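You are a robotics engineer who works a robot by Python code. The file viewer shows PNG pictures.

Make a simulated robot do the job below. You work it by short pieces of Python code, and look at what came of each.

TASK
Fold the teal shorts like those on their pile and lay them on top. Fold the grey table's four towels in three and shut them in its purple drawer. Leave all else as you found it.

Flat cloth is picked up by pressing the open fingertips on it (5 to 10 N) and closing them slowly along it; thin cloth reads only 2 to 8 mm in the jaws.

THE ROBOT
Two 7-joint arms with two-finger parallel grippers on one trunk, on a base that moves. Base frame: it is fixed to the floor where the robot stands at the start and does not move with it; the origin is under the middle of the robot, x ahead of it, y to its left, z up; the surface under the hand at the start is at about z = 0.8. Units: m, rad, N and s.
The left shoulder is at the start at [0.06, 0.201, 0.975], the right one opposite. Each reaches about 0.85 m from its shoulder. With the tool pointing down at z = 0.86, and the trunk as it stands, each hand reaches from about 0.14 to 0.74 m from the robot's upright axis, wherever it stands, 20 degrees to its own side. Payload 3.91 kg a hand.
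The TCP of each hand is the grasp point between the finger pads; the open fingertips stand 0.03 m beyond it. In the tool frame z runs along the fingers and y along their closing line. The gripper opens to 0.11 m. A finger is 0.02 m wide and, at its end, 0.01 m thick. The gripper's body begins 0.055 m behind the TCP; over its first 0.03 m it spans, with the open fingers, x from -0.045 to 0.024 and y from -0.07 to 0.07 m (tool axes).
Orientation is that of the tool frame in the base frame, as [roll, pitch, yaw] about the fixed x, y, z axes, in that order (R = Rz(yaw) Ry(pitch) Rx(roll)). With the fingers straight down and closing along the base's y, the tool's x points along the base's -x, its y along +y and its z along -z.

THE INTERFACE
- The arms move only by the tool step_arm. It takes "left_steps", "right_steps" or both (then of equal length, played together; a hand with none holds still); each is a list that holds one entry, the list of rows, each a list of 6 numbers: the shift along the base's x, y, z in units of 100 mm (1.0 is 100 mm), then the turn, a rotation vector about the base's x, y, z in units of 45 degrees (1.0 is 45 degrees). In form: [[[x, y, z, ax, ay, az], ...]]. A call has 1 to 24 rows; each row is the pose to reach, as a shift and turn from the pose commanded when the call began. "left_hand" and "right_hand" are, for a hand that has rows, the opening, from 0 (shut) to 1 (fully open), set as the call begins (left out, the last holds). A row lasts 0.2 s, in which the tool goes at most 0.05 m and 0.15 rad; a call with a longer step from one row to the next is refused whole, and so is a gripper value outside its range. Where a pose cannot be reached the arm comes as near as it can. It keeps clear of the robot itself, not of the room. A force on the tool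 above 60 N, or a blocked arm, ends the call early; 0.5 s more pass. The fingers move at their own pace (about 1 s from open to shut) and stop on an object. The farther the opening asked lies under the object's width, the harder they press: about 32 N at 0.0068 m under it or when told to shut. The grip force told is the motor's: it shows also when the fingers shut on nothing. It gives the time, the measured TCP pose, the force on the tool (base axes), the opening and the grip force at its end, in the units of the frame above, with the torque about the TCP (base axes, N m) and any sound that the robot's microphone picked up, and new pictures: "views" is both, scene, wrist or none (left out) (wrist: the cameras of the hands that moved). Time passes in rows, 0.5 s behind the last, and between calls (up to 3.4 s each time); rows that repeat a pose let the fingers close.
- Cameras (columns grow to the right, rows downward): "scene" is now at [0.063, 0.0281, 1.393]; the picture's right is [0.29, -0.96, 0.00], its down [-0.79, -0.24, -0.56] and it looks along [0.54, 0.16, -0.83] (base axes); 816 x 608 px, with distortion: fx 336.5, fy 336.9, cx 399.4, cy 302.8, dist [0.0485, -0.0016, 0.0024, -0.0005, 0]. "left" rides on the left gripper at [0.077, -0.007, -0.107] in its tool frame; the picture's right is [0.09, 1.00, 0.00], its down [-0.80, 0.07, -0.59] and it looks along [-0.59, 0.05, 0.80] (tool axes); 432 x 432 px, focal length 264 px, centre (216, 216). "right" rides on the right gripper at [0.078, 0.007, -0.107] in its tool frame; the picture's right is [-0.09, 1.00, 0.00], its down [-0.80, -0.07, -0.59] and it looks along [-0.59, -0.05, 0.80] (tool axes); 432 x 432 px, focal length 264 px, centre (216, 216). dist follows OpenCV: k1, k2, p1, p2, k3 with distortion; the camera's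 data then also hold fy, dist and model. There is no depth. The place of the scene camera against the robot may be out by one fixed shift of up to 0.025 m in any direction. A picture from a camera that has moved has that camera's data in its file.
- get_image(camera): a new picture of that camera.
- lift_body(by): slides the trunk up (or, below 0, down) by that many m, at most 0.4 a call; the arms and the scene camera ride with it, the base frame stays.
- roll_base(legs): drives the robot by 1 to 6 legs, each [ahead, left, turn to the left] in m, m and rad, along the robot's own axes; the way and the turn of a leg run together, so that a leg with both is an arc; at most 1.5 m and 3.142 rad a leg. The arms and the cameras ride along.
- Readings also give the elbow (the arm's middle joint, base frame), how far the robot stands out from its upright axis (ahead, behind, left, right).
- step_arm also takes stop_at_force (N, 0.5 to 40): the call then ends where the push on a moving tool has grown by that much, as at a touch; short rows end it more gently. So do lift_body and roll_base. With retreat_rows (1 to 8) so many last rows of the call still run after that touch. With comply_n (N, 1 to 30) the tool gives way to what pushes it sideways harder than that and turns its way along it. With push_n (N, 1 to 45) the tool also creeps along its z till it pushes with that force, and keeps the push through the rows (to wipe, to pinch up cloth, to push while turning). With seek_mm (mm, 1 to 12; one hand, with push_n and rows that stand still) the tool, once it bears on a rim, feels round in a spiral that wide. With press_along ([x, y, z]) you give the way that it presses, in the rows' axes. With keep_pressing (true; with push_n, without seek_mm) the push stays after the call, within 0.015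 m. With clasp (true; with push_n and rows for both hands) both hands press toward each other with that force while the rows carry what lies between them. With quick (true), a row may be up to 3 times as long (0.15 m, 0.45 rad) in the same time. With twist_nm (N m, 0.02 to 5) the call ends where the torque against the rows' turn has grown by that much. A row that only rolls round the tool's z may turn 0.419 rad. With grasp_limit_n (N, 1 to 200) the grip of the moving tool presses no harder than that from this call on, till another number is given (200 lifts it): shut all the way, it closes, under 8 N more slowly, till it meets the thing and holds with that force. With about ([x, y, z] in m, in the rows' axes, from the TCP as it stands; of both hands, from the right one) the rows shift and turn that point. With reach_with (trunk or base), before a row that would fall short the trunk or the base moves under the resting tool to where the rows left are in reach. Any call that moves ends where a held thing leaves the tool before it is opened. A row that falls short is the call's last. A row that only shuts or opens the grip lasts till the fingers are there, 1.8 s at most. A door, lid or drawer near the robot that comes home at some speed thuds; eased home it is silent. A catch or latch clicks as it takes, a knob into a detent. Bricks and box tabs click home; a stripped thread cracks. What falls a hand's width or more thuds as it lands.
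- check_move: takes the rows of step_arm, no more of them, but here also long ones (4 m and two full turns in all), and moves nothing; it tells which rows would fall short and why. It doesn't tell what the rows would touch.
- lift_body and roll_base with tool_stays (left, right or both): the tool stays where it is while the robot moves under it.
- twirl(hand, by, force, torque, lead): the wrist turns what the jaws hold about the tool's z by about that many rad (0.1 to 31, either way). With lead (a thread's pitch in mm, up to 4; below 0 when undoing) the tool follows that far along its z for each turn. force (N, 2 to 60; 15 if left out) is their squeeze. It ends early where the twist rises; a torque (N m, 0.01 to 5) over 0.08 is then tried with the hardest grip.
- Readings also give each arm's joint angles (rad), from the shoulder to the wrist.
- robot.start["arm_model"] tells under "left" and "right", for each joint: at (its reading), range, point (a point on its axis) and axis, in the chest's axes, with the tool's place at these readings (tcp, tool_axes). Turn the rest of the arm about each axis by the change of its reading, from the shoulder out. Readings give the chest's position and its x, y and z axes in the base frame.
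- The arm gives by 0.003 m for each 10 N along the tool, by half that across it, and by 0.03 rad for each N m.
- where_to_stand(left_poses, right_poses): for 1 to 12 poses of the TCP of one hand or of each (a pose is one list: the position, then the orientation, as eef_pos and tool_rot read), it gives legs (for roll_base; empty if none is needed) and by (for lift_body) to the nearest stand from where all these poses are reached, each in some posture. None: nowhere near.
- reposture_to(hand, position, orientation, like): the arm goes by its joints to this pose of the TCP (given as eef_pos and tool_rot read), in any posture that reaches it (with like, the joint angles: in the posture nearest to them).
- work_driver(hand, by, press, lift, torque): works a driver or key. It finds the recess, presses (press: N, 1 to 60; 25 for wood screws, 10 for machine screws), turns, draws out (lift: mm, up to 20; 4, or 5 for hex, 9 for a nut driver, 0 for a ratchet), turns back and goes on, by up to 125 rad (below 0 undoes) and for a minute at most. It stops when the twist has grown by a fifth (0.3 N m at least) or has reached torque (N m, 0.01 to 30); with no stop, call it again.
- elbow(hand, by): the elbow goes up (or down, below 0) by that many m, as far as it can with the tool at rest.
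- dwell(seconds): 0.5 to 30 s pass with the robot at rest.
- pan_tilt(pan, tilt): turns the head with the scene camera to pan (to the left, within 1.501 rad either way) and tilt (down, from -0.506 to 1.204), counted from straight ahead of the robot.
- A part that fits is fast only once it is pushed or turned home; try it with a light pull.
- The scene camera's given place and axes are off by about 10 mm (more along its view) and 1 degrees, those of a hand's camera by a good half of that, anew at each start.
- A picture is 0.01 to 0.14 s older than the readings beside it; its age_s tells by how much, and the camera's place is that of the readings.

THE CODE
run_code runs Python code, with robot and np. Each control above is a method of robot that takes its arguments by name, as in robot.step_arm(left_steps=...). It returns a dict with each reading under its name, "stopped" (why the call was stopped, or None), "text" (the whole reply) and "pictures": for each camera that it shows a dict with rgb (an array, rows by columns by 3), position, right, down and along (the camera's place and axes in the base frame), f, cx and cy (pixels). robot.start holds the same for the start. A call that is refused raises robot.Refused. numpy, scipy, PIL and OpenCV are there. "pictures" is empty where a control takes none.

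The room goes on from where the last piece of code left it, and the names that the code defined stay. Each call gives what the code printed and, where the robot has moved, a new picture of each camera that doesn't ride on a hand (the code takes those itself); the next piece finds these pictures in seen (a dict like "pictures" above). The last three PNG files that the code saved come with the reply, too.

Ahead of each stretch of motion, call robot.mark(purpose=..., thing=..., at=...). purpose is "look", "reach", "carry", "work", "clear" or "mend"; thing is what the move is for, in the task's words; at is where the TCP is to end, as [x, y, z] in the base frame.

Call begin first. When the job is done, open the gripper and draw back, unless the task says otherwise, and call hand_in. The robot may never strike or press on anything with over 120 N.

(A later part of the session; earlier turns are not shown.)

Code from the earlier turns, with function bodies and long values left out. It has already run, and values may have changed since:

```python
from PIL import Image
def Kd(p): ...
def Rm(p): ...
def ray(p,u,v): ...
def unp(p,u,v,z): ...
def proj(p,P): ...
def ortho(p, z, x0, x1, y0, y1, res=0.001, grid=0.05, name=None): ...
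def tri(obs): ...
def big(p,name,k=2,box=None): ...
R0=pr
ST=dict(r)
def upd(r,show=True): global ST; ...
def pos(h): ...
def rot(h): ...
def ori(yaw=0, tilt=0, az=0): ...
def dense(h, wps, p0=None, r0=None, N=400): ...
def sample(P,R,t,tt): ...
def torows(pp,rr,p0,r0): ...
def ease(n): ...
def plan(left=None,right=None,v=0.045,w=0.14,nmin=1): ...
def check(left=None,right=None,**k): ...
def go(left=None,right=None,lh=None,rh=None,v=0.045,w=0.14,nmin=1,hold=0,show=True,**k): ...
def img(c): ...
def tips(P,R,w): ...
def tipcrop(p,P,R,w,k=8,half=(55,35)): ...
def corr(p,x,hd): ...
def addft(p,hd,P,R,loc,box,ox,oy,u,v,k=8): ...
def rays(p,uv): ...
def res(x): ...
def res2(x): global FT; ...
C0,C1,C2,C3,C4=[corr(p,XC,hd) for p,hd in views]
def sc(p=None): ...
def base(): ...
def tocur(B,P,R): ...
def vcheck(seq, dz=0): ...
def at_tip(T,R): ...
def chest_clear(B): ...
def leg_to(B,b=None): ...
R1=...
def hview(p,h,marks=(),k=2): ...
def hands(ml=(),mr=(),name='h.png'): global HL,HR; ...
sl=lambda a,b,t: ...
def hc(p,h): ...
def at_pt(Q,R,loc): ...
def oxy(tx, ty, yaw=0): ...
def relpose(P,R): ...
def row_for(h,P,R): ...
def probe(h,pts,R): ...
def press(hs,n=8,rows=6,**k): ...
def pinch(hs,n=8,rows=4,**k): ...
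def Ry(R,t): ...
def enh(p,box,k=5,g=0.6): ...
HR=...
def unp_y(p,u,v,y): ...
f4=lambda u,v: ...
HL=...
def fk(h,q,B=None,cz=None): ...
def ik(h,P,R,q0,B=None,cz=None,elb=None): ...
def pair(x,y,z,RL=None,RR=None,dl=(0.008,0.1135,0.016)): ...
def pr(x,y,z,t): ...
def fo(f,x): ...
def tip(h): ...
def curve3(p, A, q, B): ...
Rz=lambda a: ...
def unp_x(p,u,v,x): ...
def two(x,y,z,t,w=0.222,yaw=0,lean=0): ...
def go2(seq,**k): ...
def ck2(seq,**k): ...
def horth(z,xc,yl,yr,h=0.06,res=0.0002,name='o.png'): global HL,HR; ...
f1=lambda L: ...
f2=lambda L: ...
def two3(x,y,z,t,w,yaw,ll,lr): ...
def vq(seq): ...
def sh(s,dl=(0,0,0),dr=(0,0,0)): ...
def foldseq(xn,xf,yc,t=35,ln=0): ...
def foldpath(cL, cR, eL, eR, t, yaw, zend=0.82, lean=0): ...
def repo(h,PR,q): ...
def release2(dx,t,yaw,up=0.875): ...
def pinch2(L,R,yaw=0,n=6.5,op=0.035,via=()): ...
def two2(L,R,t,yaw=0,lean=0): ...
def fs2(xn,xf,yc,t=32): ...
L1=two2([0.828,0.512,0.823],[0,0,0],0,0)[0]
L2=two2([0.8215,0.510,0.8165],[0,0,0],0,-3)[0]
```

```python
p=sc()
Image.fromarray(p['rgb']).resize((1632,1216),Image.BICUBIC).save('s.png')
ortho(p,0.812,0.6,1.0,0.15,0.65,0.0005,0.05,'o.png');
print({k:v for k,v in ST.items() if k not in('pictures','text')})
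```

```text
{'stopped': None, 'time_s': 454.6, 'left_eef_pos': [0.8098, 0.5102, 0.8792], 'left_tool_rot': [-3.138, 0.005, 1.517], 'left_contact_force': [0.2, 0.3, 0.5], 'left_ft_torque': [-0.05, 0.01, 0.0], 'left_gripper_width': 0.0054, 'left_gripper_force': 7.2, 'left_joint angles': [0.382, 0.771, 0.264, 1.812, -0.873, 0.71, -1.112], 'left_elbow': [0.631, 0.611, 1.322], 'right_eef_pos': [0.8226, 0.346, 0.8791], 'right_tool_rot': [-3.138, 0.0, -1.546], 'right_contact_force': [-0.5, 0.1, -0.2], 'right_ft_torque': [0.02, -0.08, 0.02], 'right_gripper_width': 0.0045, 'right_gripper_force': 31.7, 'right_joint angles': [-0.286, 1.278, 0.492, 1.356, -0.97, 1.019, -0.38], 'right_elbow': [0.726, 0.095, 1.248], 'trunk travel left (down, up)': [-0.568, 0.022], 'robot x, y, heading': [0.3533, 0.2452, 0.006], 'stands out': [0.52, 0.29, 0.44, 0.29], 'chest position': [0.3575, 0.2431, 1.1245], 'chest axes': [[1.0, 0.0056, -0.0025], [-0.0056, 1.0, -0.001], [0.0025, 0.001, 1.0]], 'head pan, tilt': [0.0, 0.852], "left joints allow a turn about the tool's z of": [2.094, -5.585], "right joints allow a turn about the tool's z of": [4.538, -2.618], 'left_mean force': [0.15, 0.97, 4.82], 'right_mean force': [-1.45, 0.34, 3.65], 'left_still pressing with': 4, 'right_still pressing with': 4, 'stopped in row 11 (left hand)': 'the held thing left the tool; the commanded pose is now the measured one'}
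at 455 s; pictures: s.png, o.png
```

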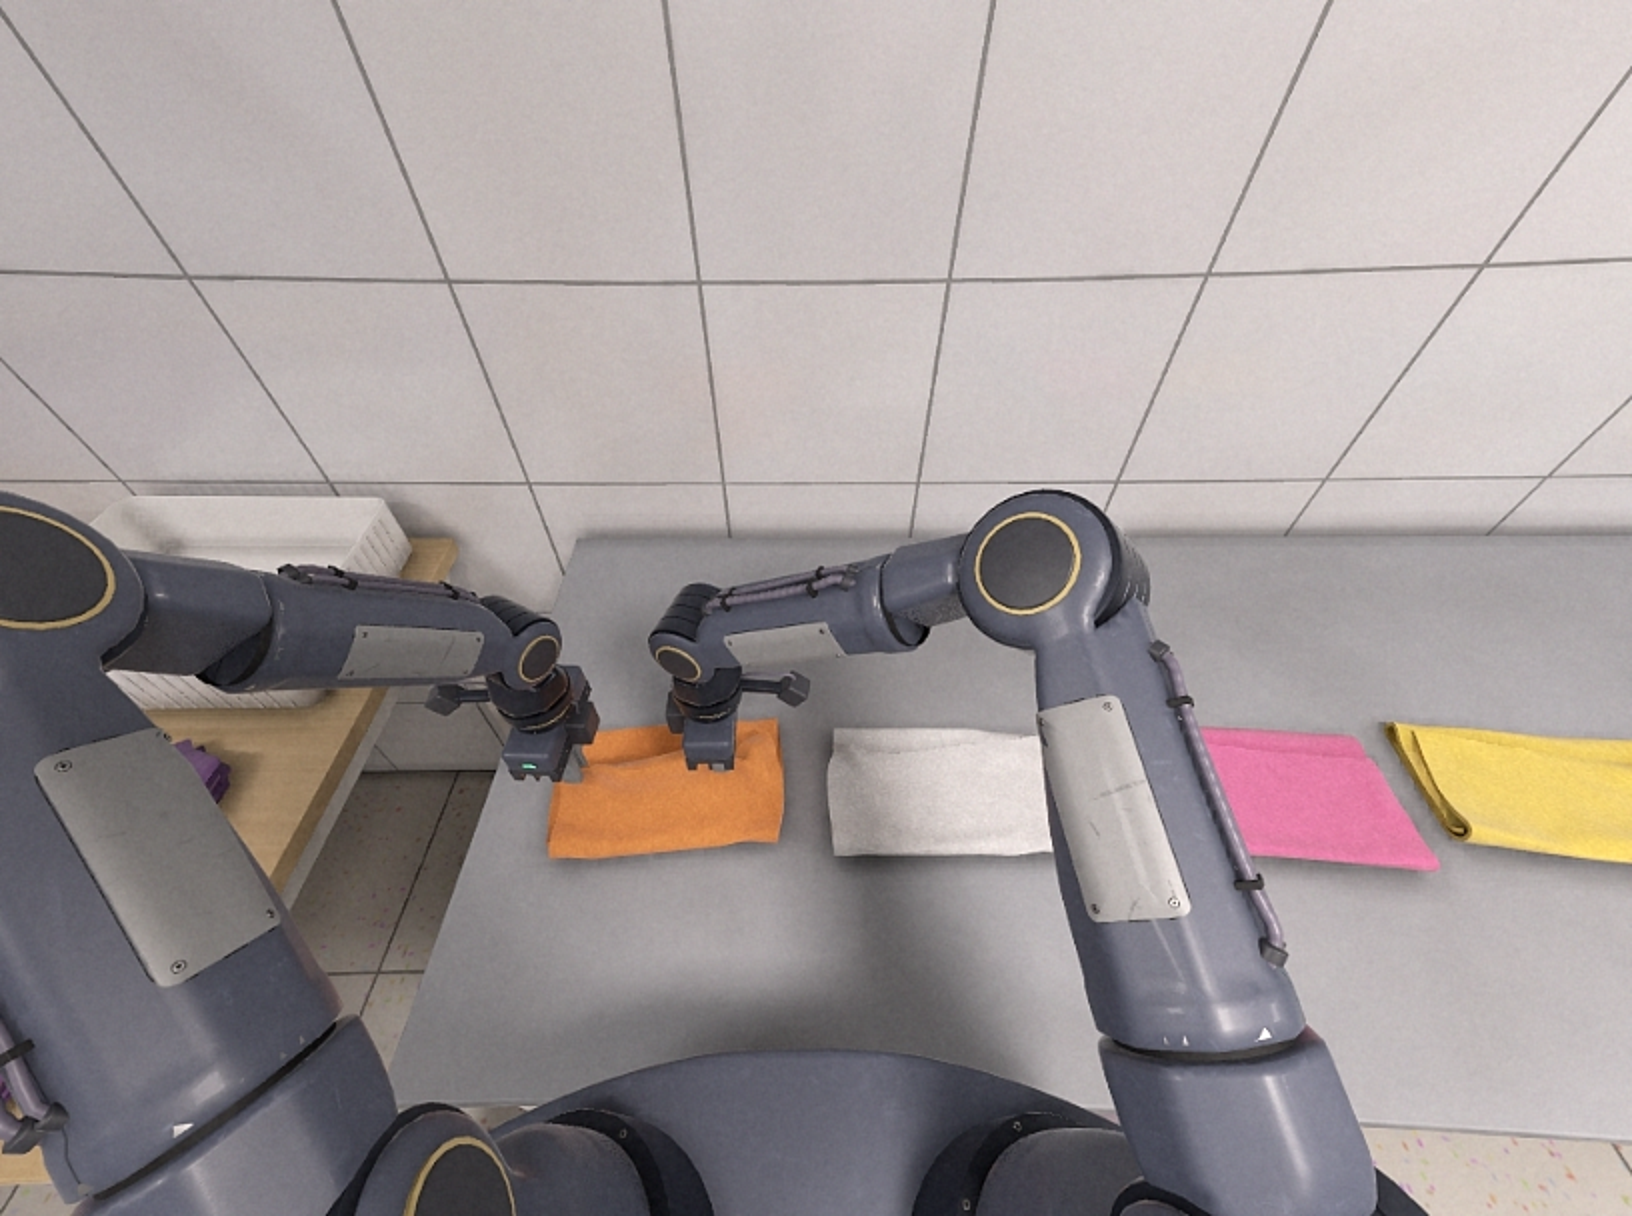

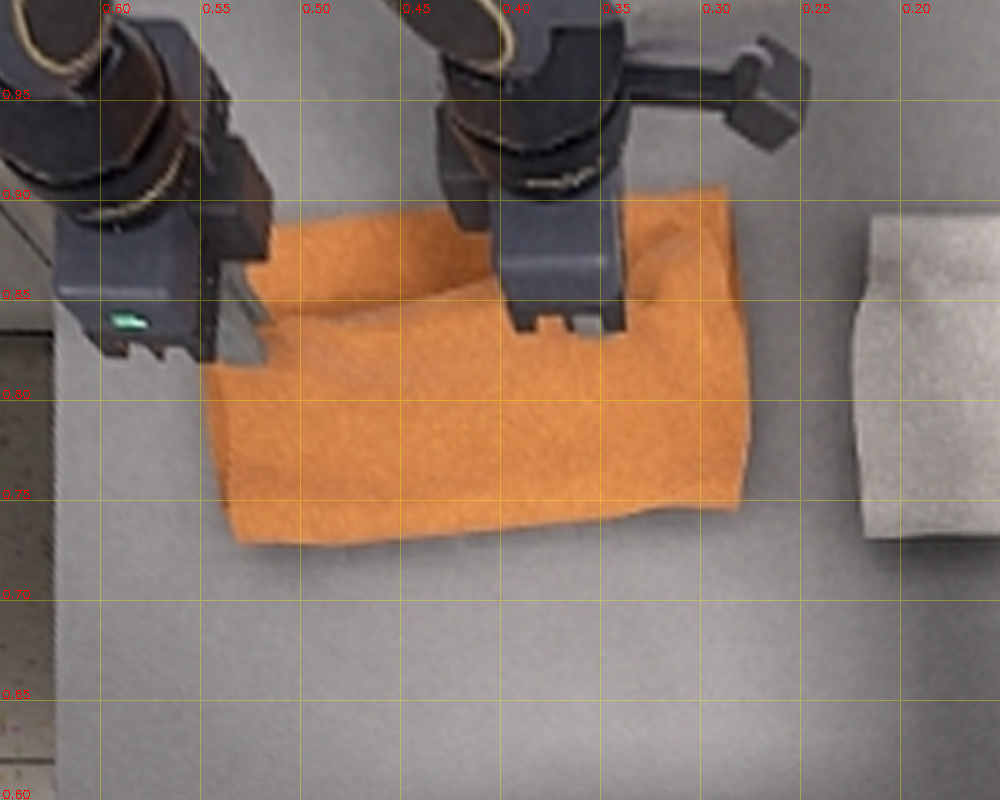

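```python
def two4(L,R,t,yl=-3,yr=1.5,ll=0,lr=0): return at_tip(L,Rz(yl)*Ry(oxy(0,ll,-90),t)),at_tip(R,Rz(yr)*Ry(oxy(0,lr,90),t))
robot.mark(purpose='mend',thing='orange towel',at=[0.77,0.51,0.935])
seq=[two4([0.792,0.510,0.882],[0.805,0.346,0.880],0,-1,2),two4([0.765,0.509,0.905],[0.778,0.346,0.901],0,2,3)]
if ck2(seq,v=0.025): go2(seq,v=0.025)
hands()
p=sc(); ortho(p,0.812,0.6,1.0,0.15,0.65,0.0005,0.05,'o.png');
```

```text
n 3 every row is in reach
t 455.7 stopped None base [0.3532, 0.2452, 0.006] chest z 1.1245
  left [0.7648, 0.509, 0.9348] [3.135, 0.0, 1.606] F [0.2, 0.5, 0.4] w 0.0054 g 6.9 el [0.577, 0.606, 1.373]
  right [0.777, 0.3454, 0.9308] [3.142, 0.0, -1.517] F [-0.4, 0.3, 0.0] w 0.0042 g 32.5 el [0.705, 0.084, 1.294]
  ! left joints allow a turn about the tool's z of: [2.269, -5.585]
  ! right joints allow a turn about the tool's z of: [4.538, -2.793]
at 456 s; pictures: scene, h.png, o.png
```

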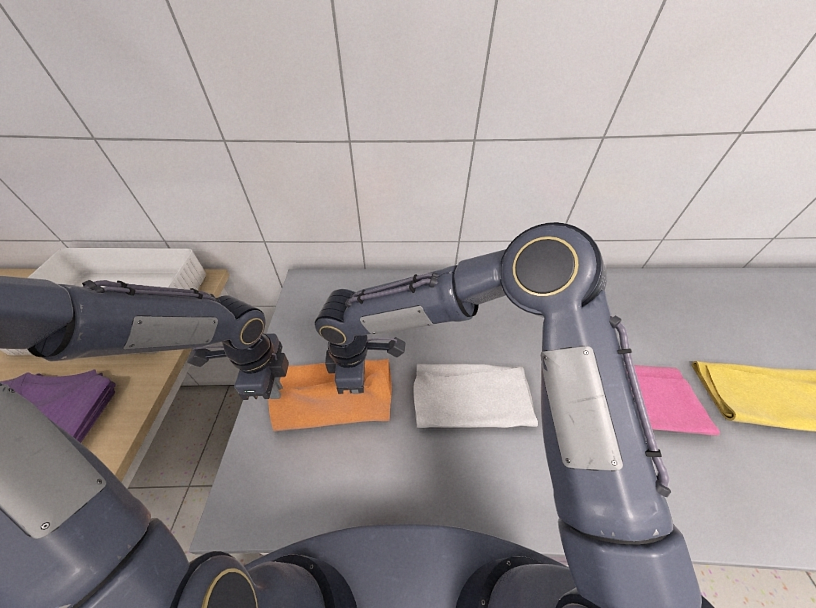

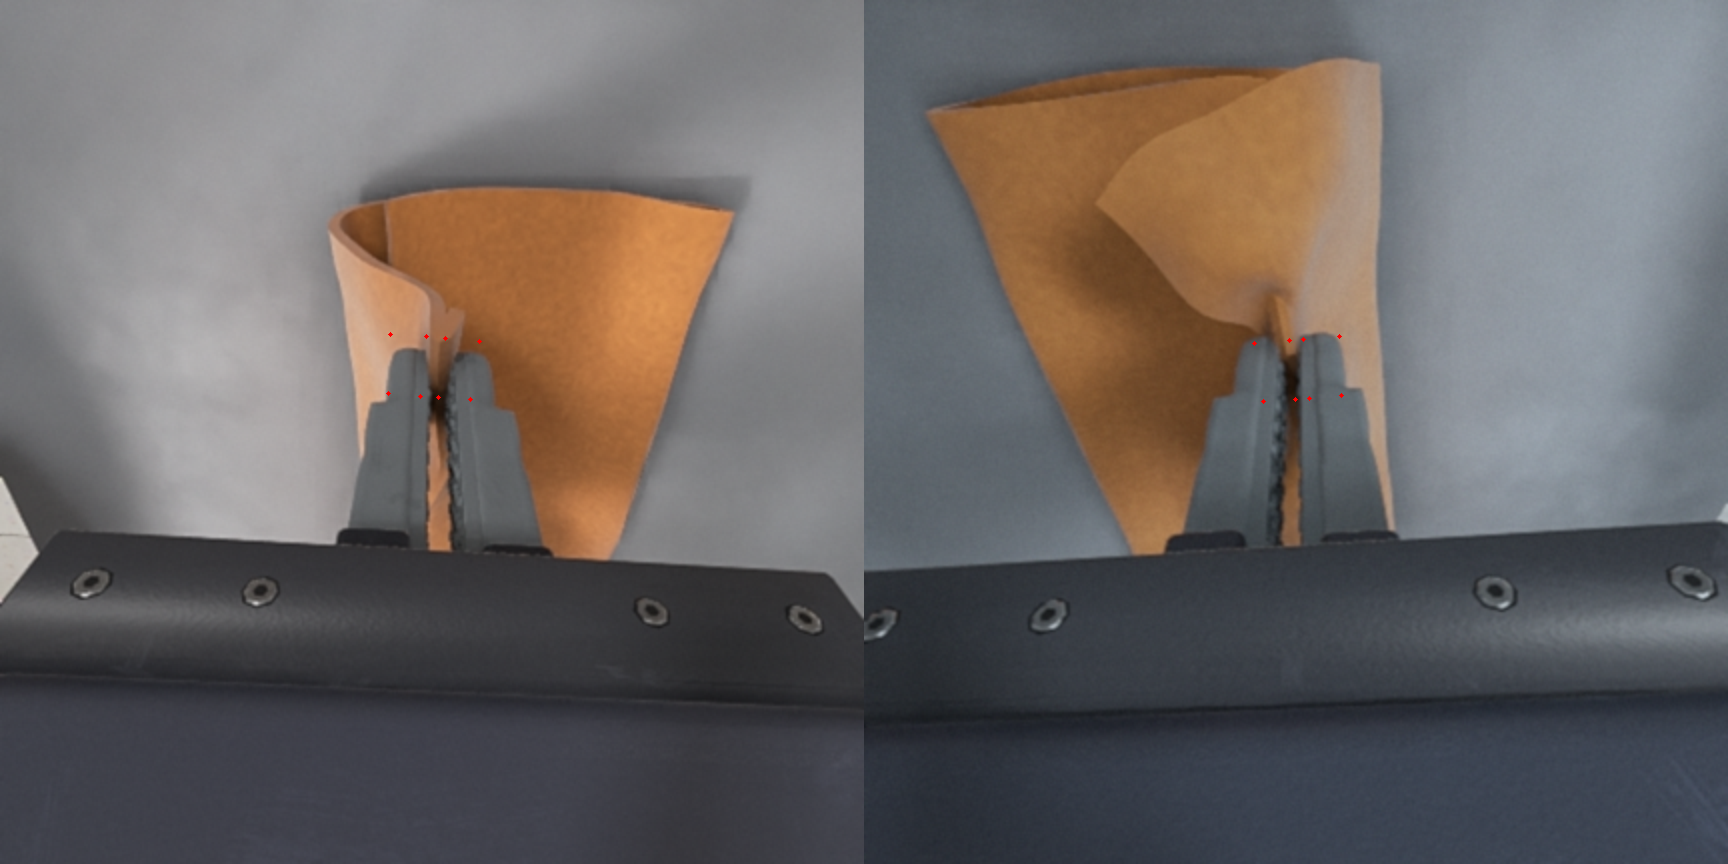

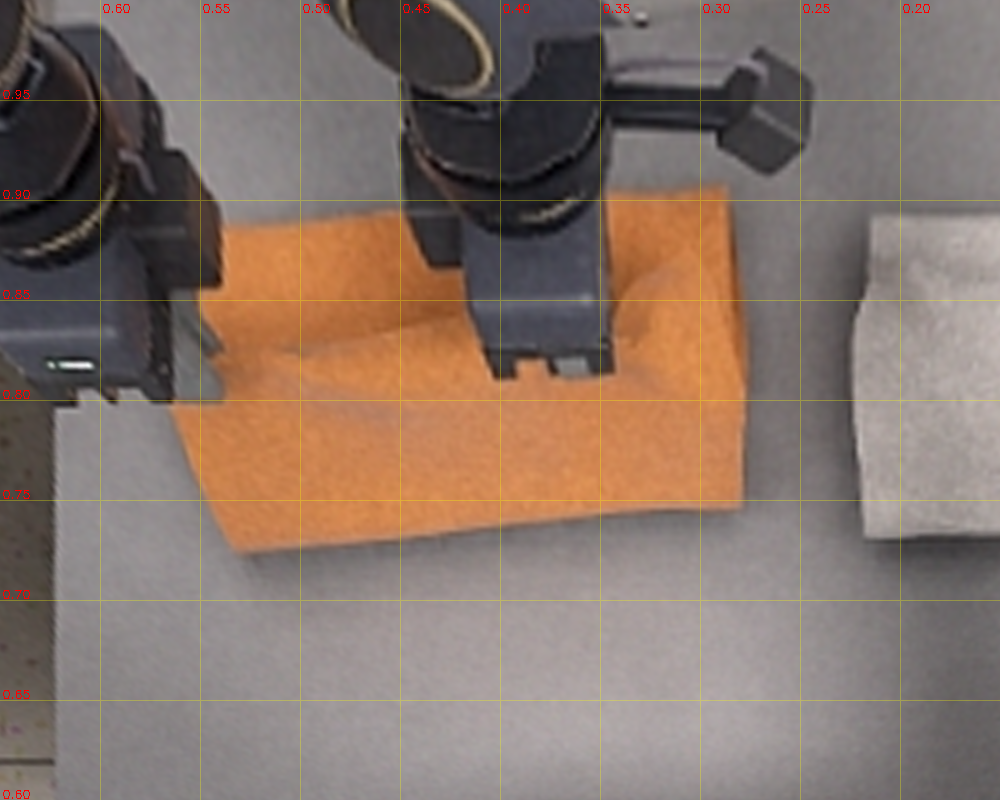

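```python
pl=hc(HL,'left');pr=hc(HR,'right')
for nm,(u,v),z in(('inner edge',(386,203),0.808),('far crease',(733,212),0.808),('loop',(330,225),0.825)):
    print('L',nm,unp(pl,u/2,v/2,z))
for nm,(u,v),z in(('far',(928-864,112),0.808),('loop',(1380-864,66),0.825)):
    print('R',nm,unp(pr,u/2,v/2,z))
```

```text
L inner edge [0.74238728 0.53419238 0.808     ]
L far crease [0.88633756 0.54818781 0.808     ]
L loop [0.72212938 0.52730915 0.825     ]
R far [0.91077001 0.28408076 0.808     ]
R loop [0.74519362 0.27524748 0.825     ]
at 456 s; pictures: none, as the robot has not moved
```

```python
robot.mark(purpose='mend',thing='orange towel',at=[0.865,0.51,0.855])
def arcp(c,r,a): a=np.radians(a); return c[0]+r*np.sin(a),c[1]+r*np.cos(a)
seq=[]
for a,t,rl,rr_ in((16,0,0.116,0.109),(38,-7,0.116,0.109),(60,-16,0.113,0.108),(80.5,-25,0.108,0.105)):
    xl,zl=arcp((0.744,0.809),rl,a); xr,zr=arcp((0.761,0.809),rr_,a)
    seq.append(two4([xl,0.509+0.002*a/80,zl],[xr,0.3455+0.001*a/80,zr],t,3,3.5,0,-8*a/80))
    print(np.round([xl,zl,xr,zr],3))
ok=ck2(seq,v=0.022)
```

```text
[0.776 0.921 0.791 0.914]
[0.815 0.9   0.828 0.895]
[0.842 0.866 0.855 0.863]
[0.851 0.827 0.865 0.826]
n 10 every row is in reach
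at 456 s; pictures: scene
```

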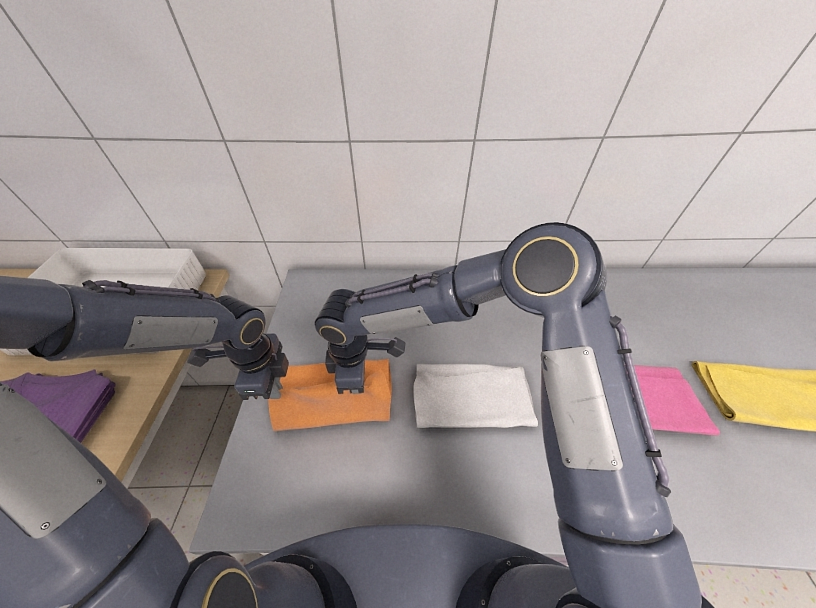

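```python
seq=[]
for a,t,rl,rr_ in((16,0,0.116,0.109),(38,-7,0.116,0.109),(60,-16,0.113,0.108),(80.5,-25,0.108,0.105)):
    xl,zl=arcp((0.744,0.809),rl,a); xr,zr=arcp((0.761,0.809),rr_,a)
    seq.append(two4([xl,0.509+0.002*a/80,zl],[xr,0.3455+0.001*a/80,zr],t,3,3.5,0,5*a/80))
if ck2(seq,v=0.022): go2(seq,v=0.022)
hands()
p=sc(); ortho(p,0.812,0.6,1.0,0.15,0.65,0.0005,0.05,'o.png');
```

```text
n 10 every row is in reach
t 458.6 stopped None base [0.3532, 0.2452, 0.006] chest z 1.1237
  left [0.8636, 0.5122, 0.8537] [-2.698, -0.002, 1.62] F [0.9, 0.0, 1.7] w 0.0054 g 6.1 el [0.705, 0.582, 1.224]
  right [0.878, 0.345, 0.8533] [2.7, 0.082, -1.55] F [-0.4, 0.6, 0.0] w 0.0042 g 31.6 el [0.742, 0.129, 1.13]
  ! left joints allow a turn about the tool's z of: [1.92, -5.061]
  ! right joints allow a turn about the tool's z of: [4.014, -2.094]
at 459 s; pictures: scene, h.png, o.png
```

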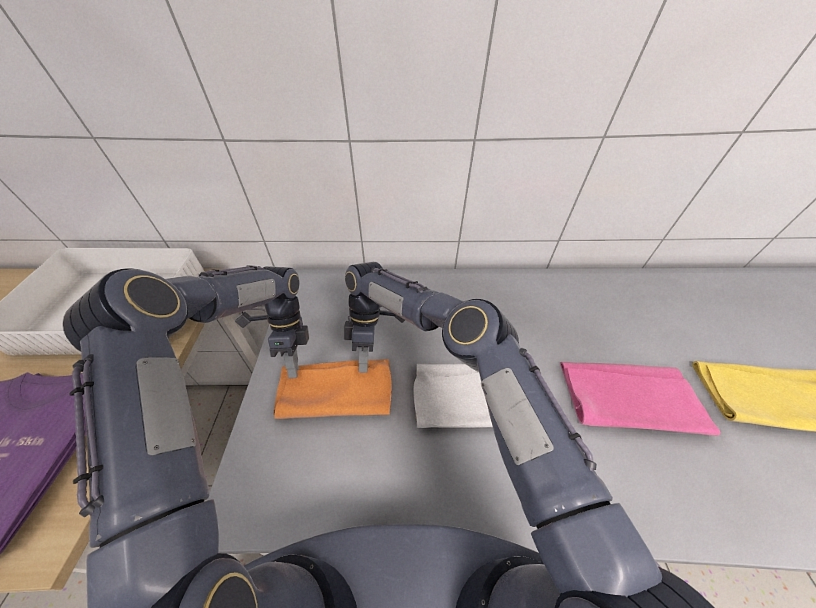

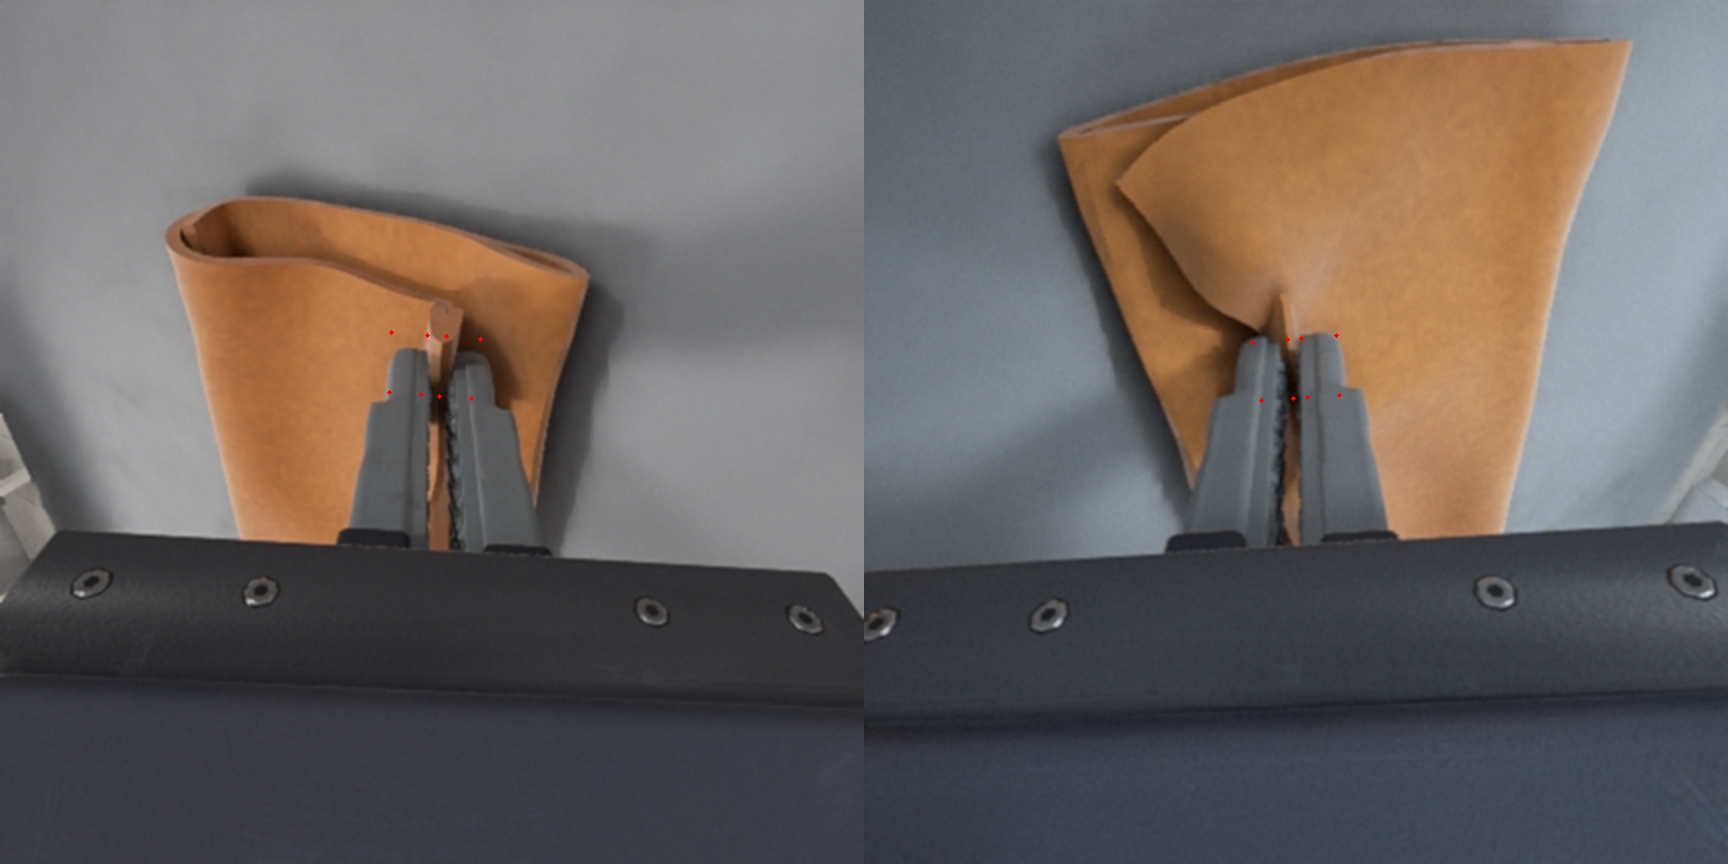

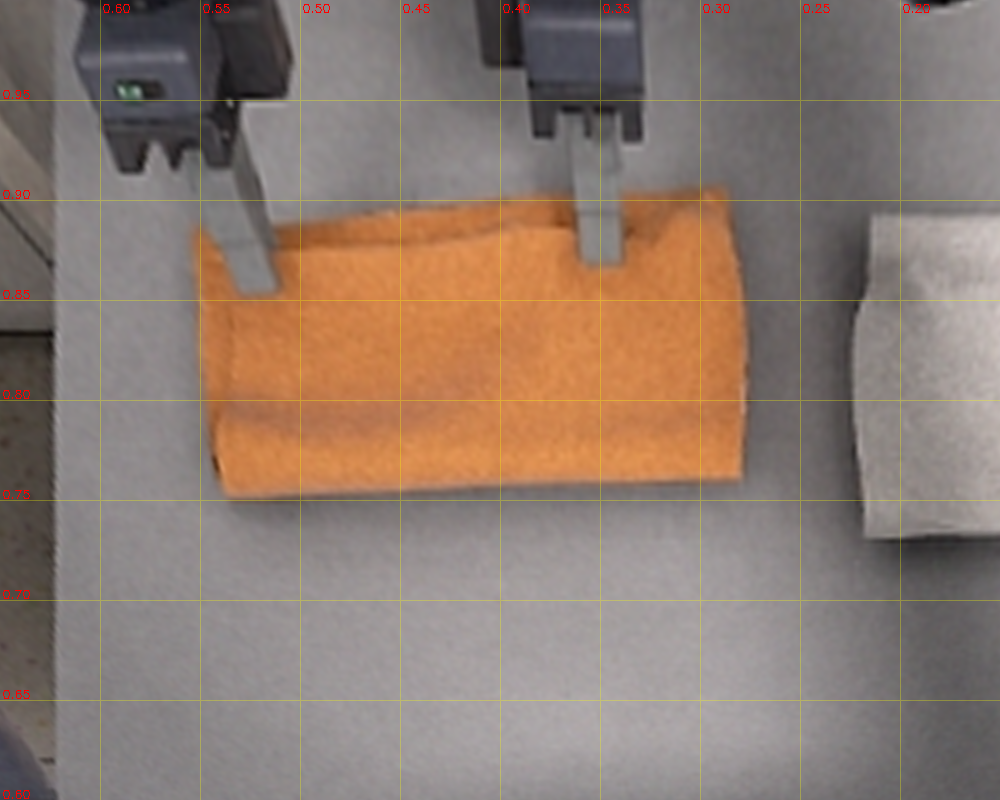

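```python
robot.mark(purpose='clear',thing='orange towel',at=[0.92,0.51,0.92])
L,R=tip('left'),tip('right')
s0=[two4(L+[-0.009,0.001,-0.001],R+[-0.003,0,0],-25,3,3.5,0,5)]
L=L+[-0.009,0.001,-0.001];R=R+[-0.003,0,0]
seq=[two4(L+[0.028,0,0.001],R+[0.028,0,0.001],-23,3,3.5,0,8),two4(L+[0.052,0,0.014],R+[0.048,0,0.014],-16,3,3.5,0,10),two4([L[0]+0.075,L[1],0.88],[R[0]+0.06,R[1]-0.005,0.88],-4,3,3.5,0,12)]
if ck2(s0+seq,v=0.025):
    go2(s0,lh=0.18,rh=0.18,show=False)
    go2(seq,v=0.025)
hands()
p=sc(); ortho(p,0.812,0.6,1.0,0.15,0.65,0.0005,0.05,'o.png');
```

```text
n 8 every row is in reach
t 461.7 stopped None base [0.3532, 0.2452, 0.006] chest z 1.125
  left [0.919, 0.5126, 0.9095] [-3.07, 0.0, 1.623] F [0.0, 0.6, 1.3] w 0.0195 g 0.0 el [0.676, 0.59, 1.28]
  right [0.9236, 0.3355, 0.9099] [3.072, 0.208, -1.524] F [-0.1, 0.3, -0.3] w 0.0202 g 0.0 el [0.743, 0.067, 1.205]
  ! left joints allow a turn about the tool's z of: [1.92, -5.236]
  ! right joints allow a turn about the tool's z of: [4.363, -2.269]
at 462 s; pictures: scene, h.png, o.png
```

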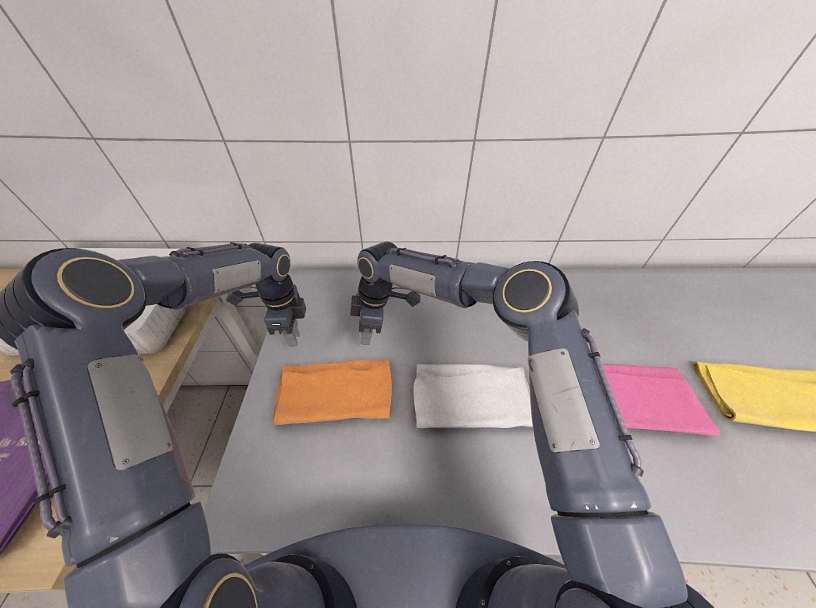

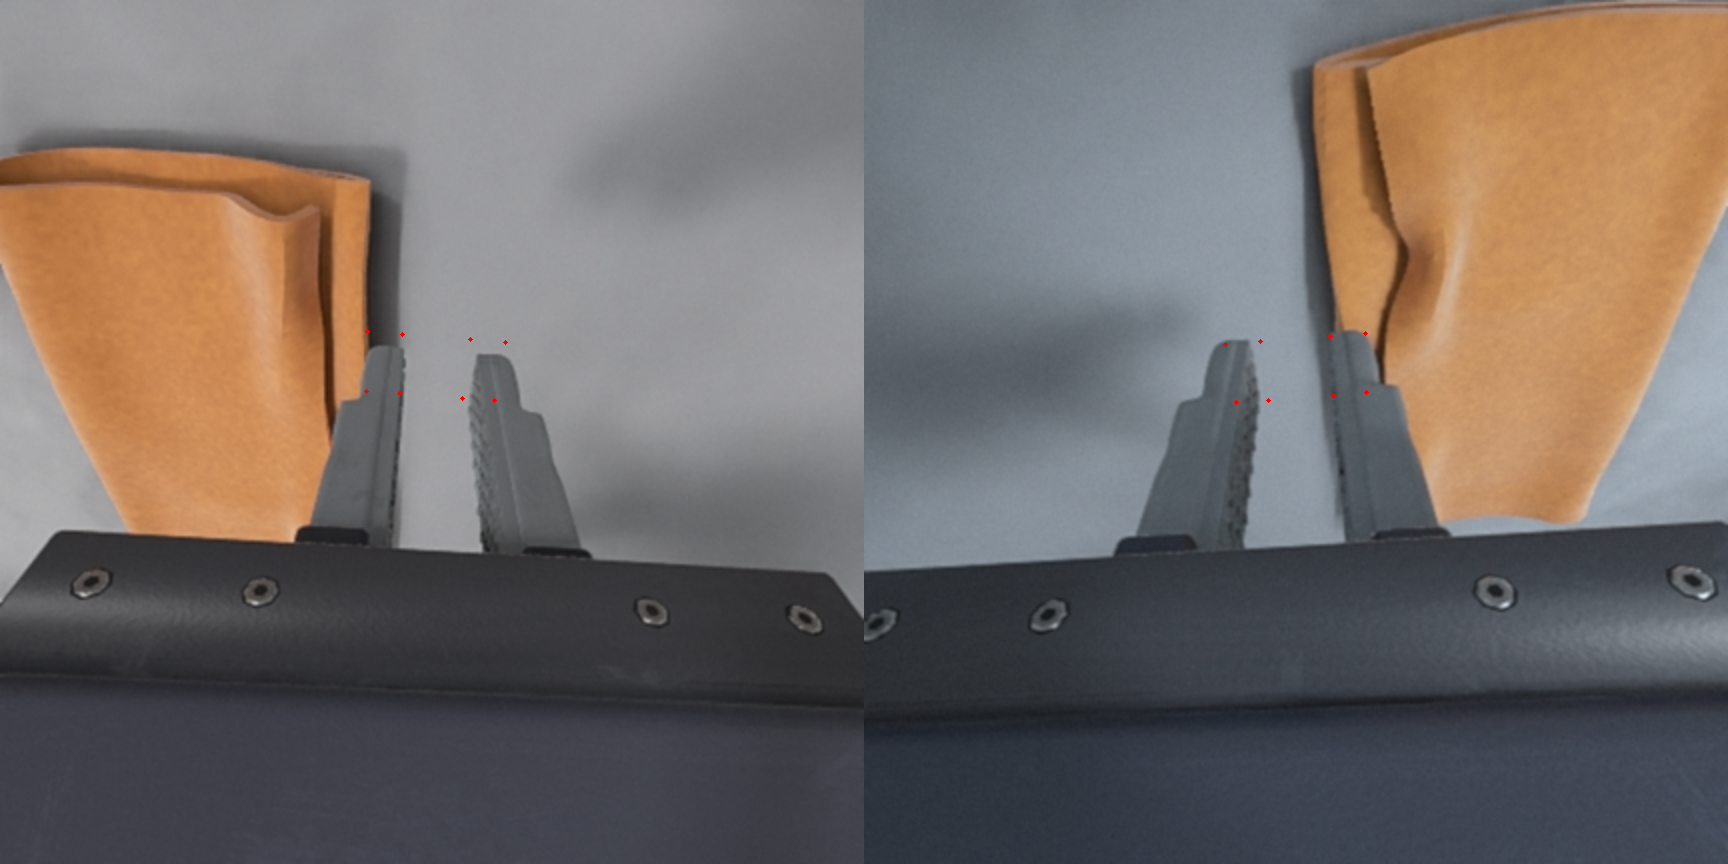

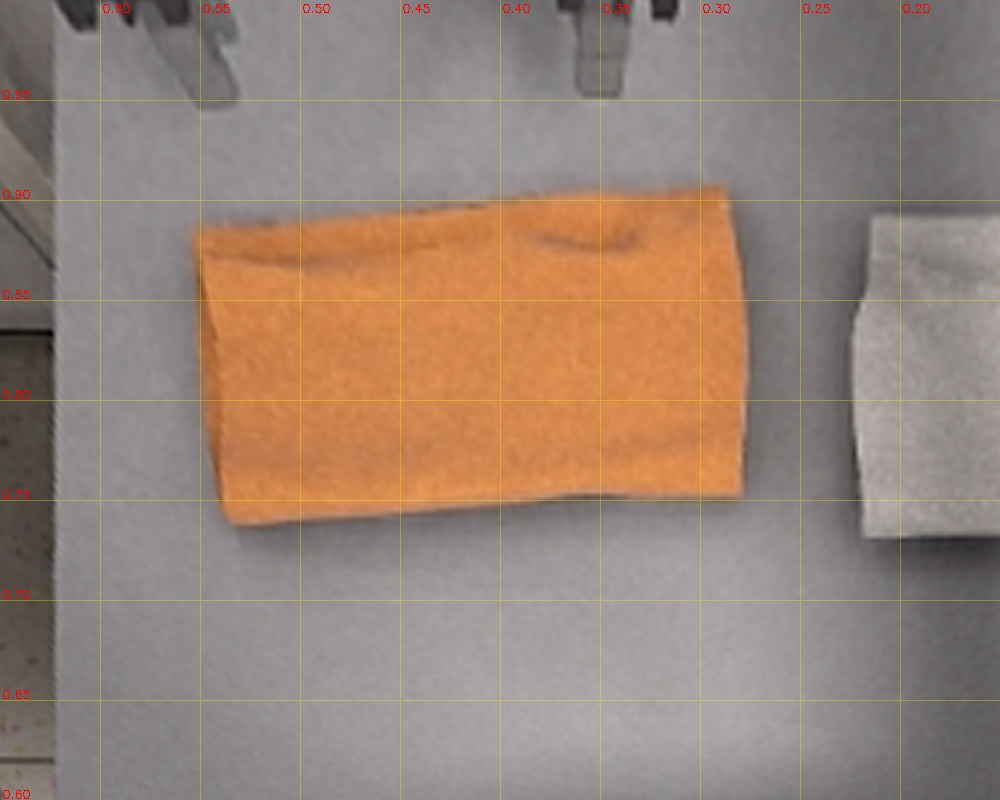

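```python
for n in ['l','R0','R1','S1','S2','S3','S4','S5','C0','C1','C2','C3','C4']:
    q=globals()[n]; print(n,np.round(q['position'],3),np.round(q['along'],2),q['rgb'].shape)
S0=robot.start['pictures']['scene']
big(S0,'s.png',2)
Image.fromarray(np.hstack([robot.start['pictures']['left']['rgb'],robot.start['pictures']['right']['rgb'],R0['rgb'],R1['rgb']])).save('a.png')
```

```text
l [ 0.344 -0.873  0.854] [ 0.56 -0.8  -0.19] (432, 432, 3)
R0 [ 0.43  -0.076  0.981] [ 0.59 -0.05 -0.8 ] (432, 432, 3)
R1 [ 0.583 -0.701  0.986] [ 0.59 -0.05 -0.8 ] (432, 432, 3)
S1 [ 0.055 -0.076  1.416] [ 0.53 -0.5  -0.68] (608, 816, 3)
S2 [ 0.056 -0.075  1.536] [ 0.53 -0.5  -0.68] (608, 816, 3)
S3 [ 0.259 -0.757  1.536] [ 0.54 -0.49 -0.68] (608, 816, 3)
S4 [ 0.28  -0.68   1.525] [ 0.66  0.01 -0.75] (608, 816, 3)
S5 [ 0.297 -0.498  1.525] [ 0.54 -0.38 -0.75] (608, 816, 3)
C0 [0.068 0.031 1.39 ] [ 0.55  0.18 -0.82] (608, 816, 3)
C1 [ 0.049 -0.076  1.415] [ 0.55 -0.5  -0.67] (608, 816, 3)
C2 [ 0.05  -0.076  1.535] [ 0.55 -0.5  -0.67] (608, 816, 3)
C3 [ 0.253 -0.757  1.535] [ 0.56 -0.49 -0.67] (608, 816, 3)
C4 [ 0.283 -0.679  1.524] [ 0.67  0.02 -0.74] (608, 816, 3)
at 462 s; pictures: s.png, a.png
```

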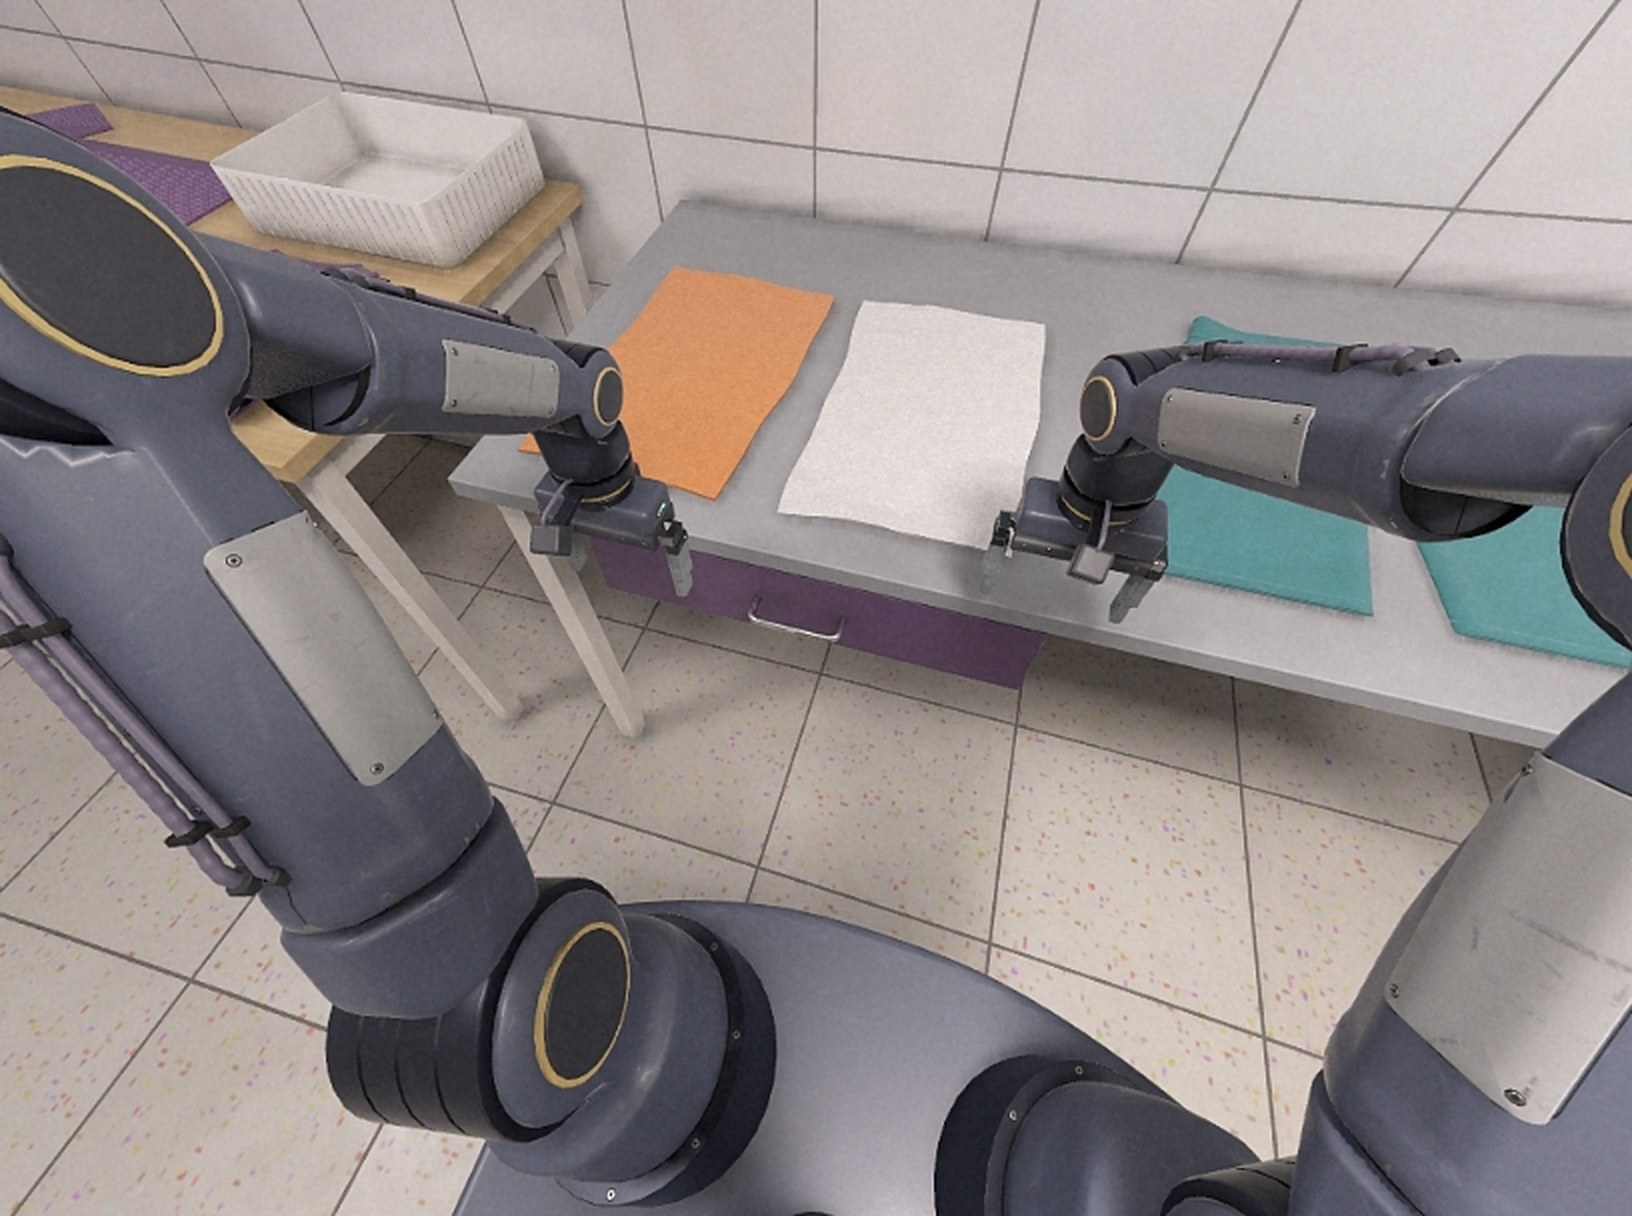

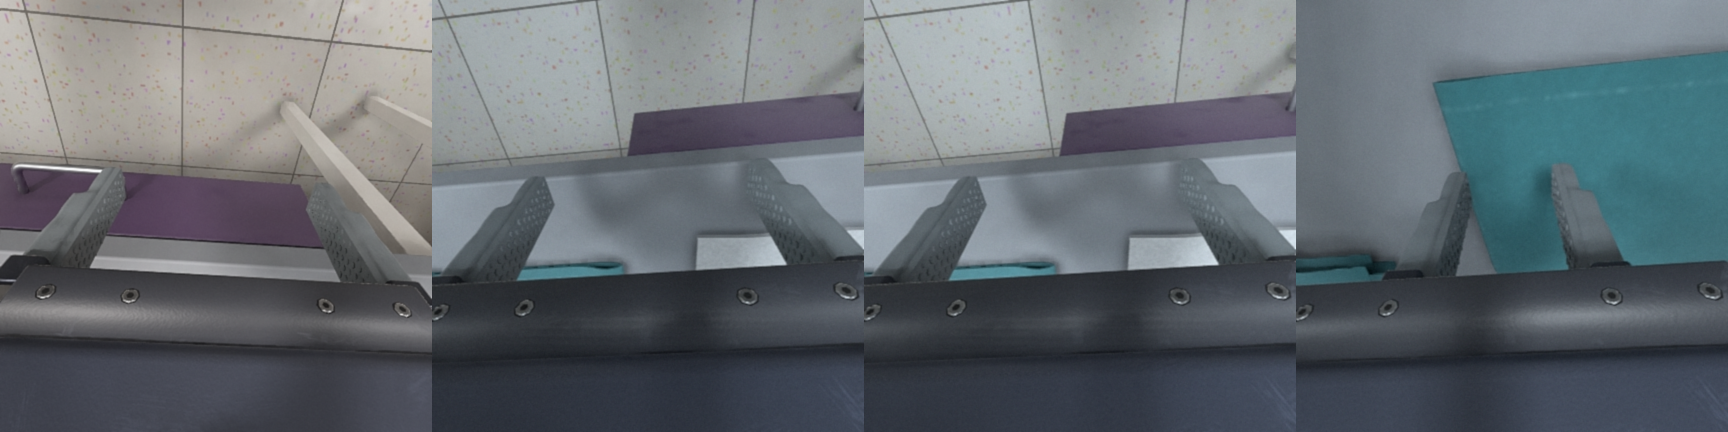

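```python
L0=hc(robot.start['pictures']['left'],'left'); RR0=hc(robot.start['pictures']['right'],'right')
a=enh(L0,(0,140,150,240),8,0.8); b=enh(C0,(355,275,455,335),12,0.8)
Image.fromarray(a).save('a.png'); Image.fromarray(b).save('c.png')
print(L0['position'],L0['along'])
```

```text
[0.353  0.3266 0.9616] [ 0.5933  0.0514 -0.8034]
at 462 s; pictures: a.png, c.png
```

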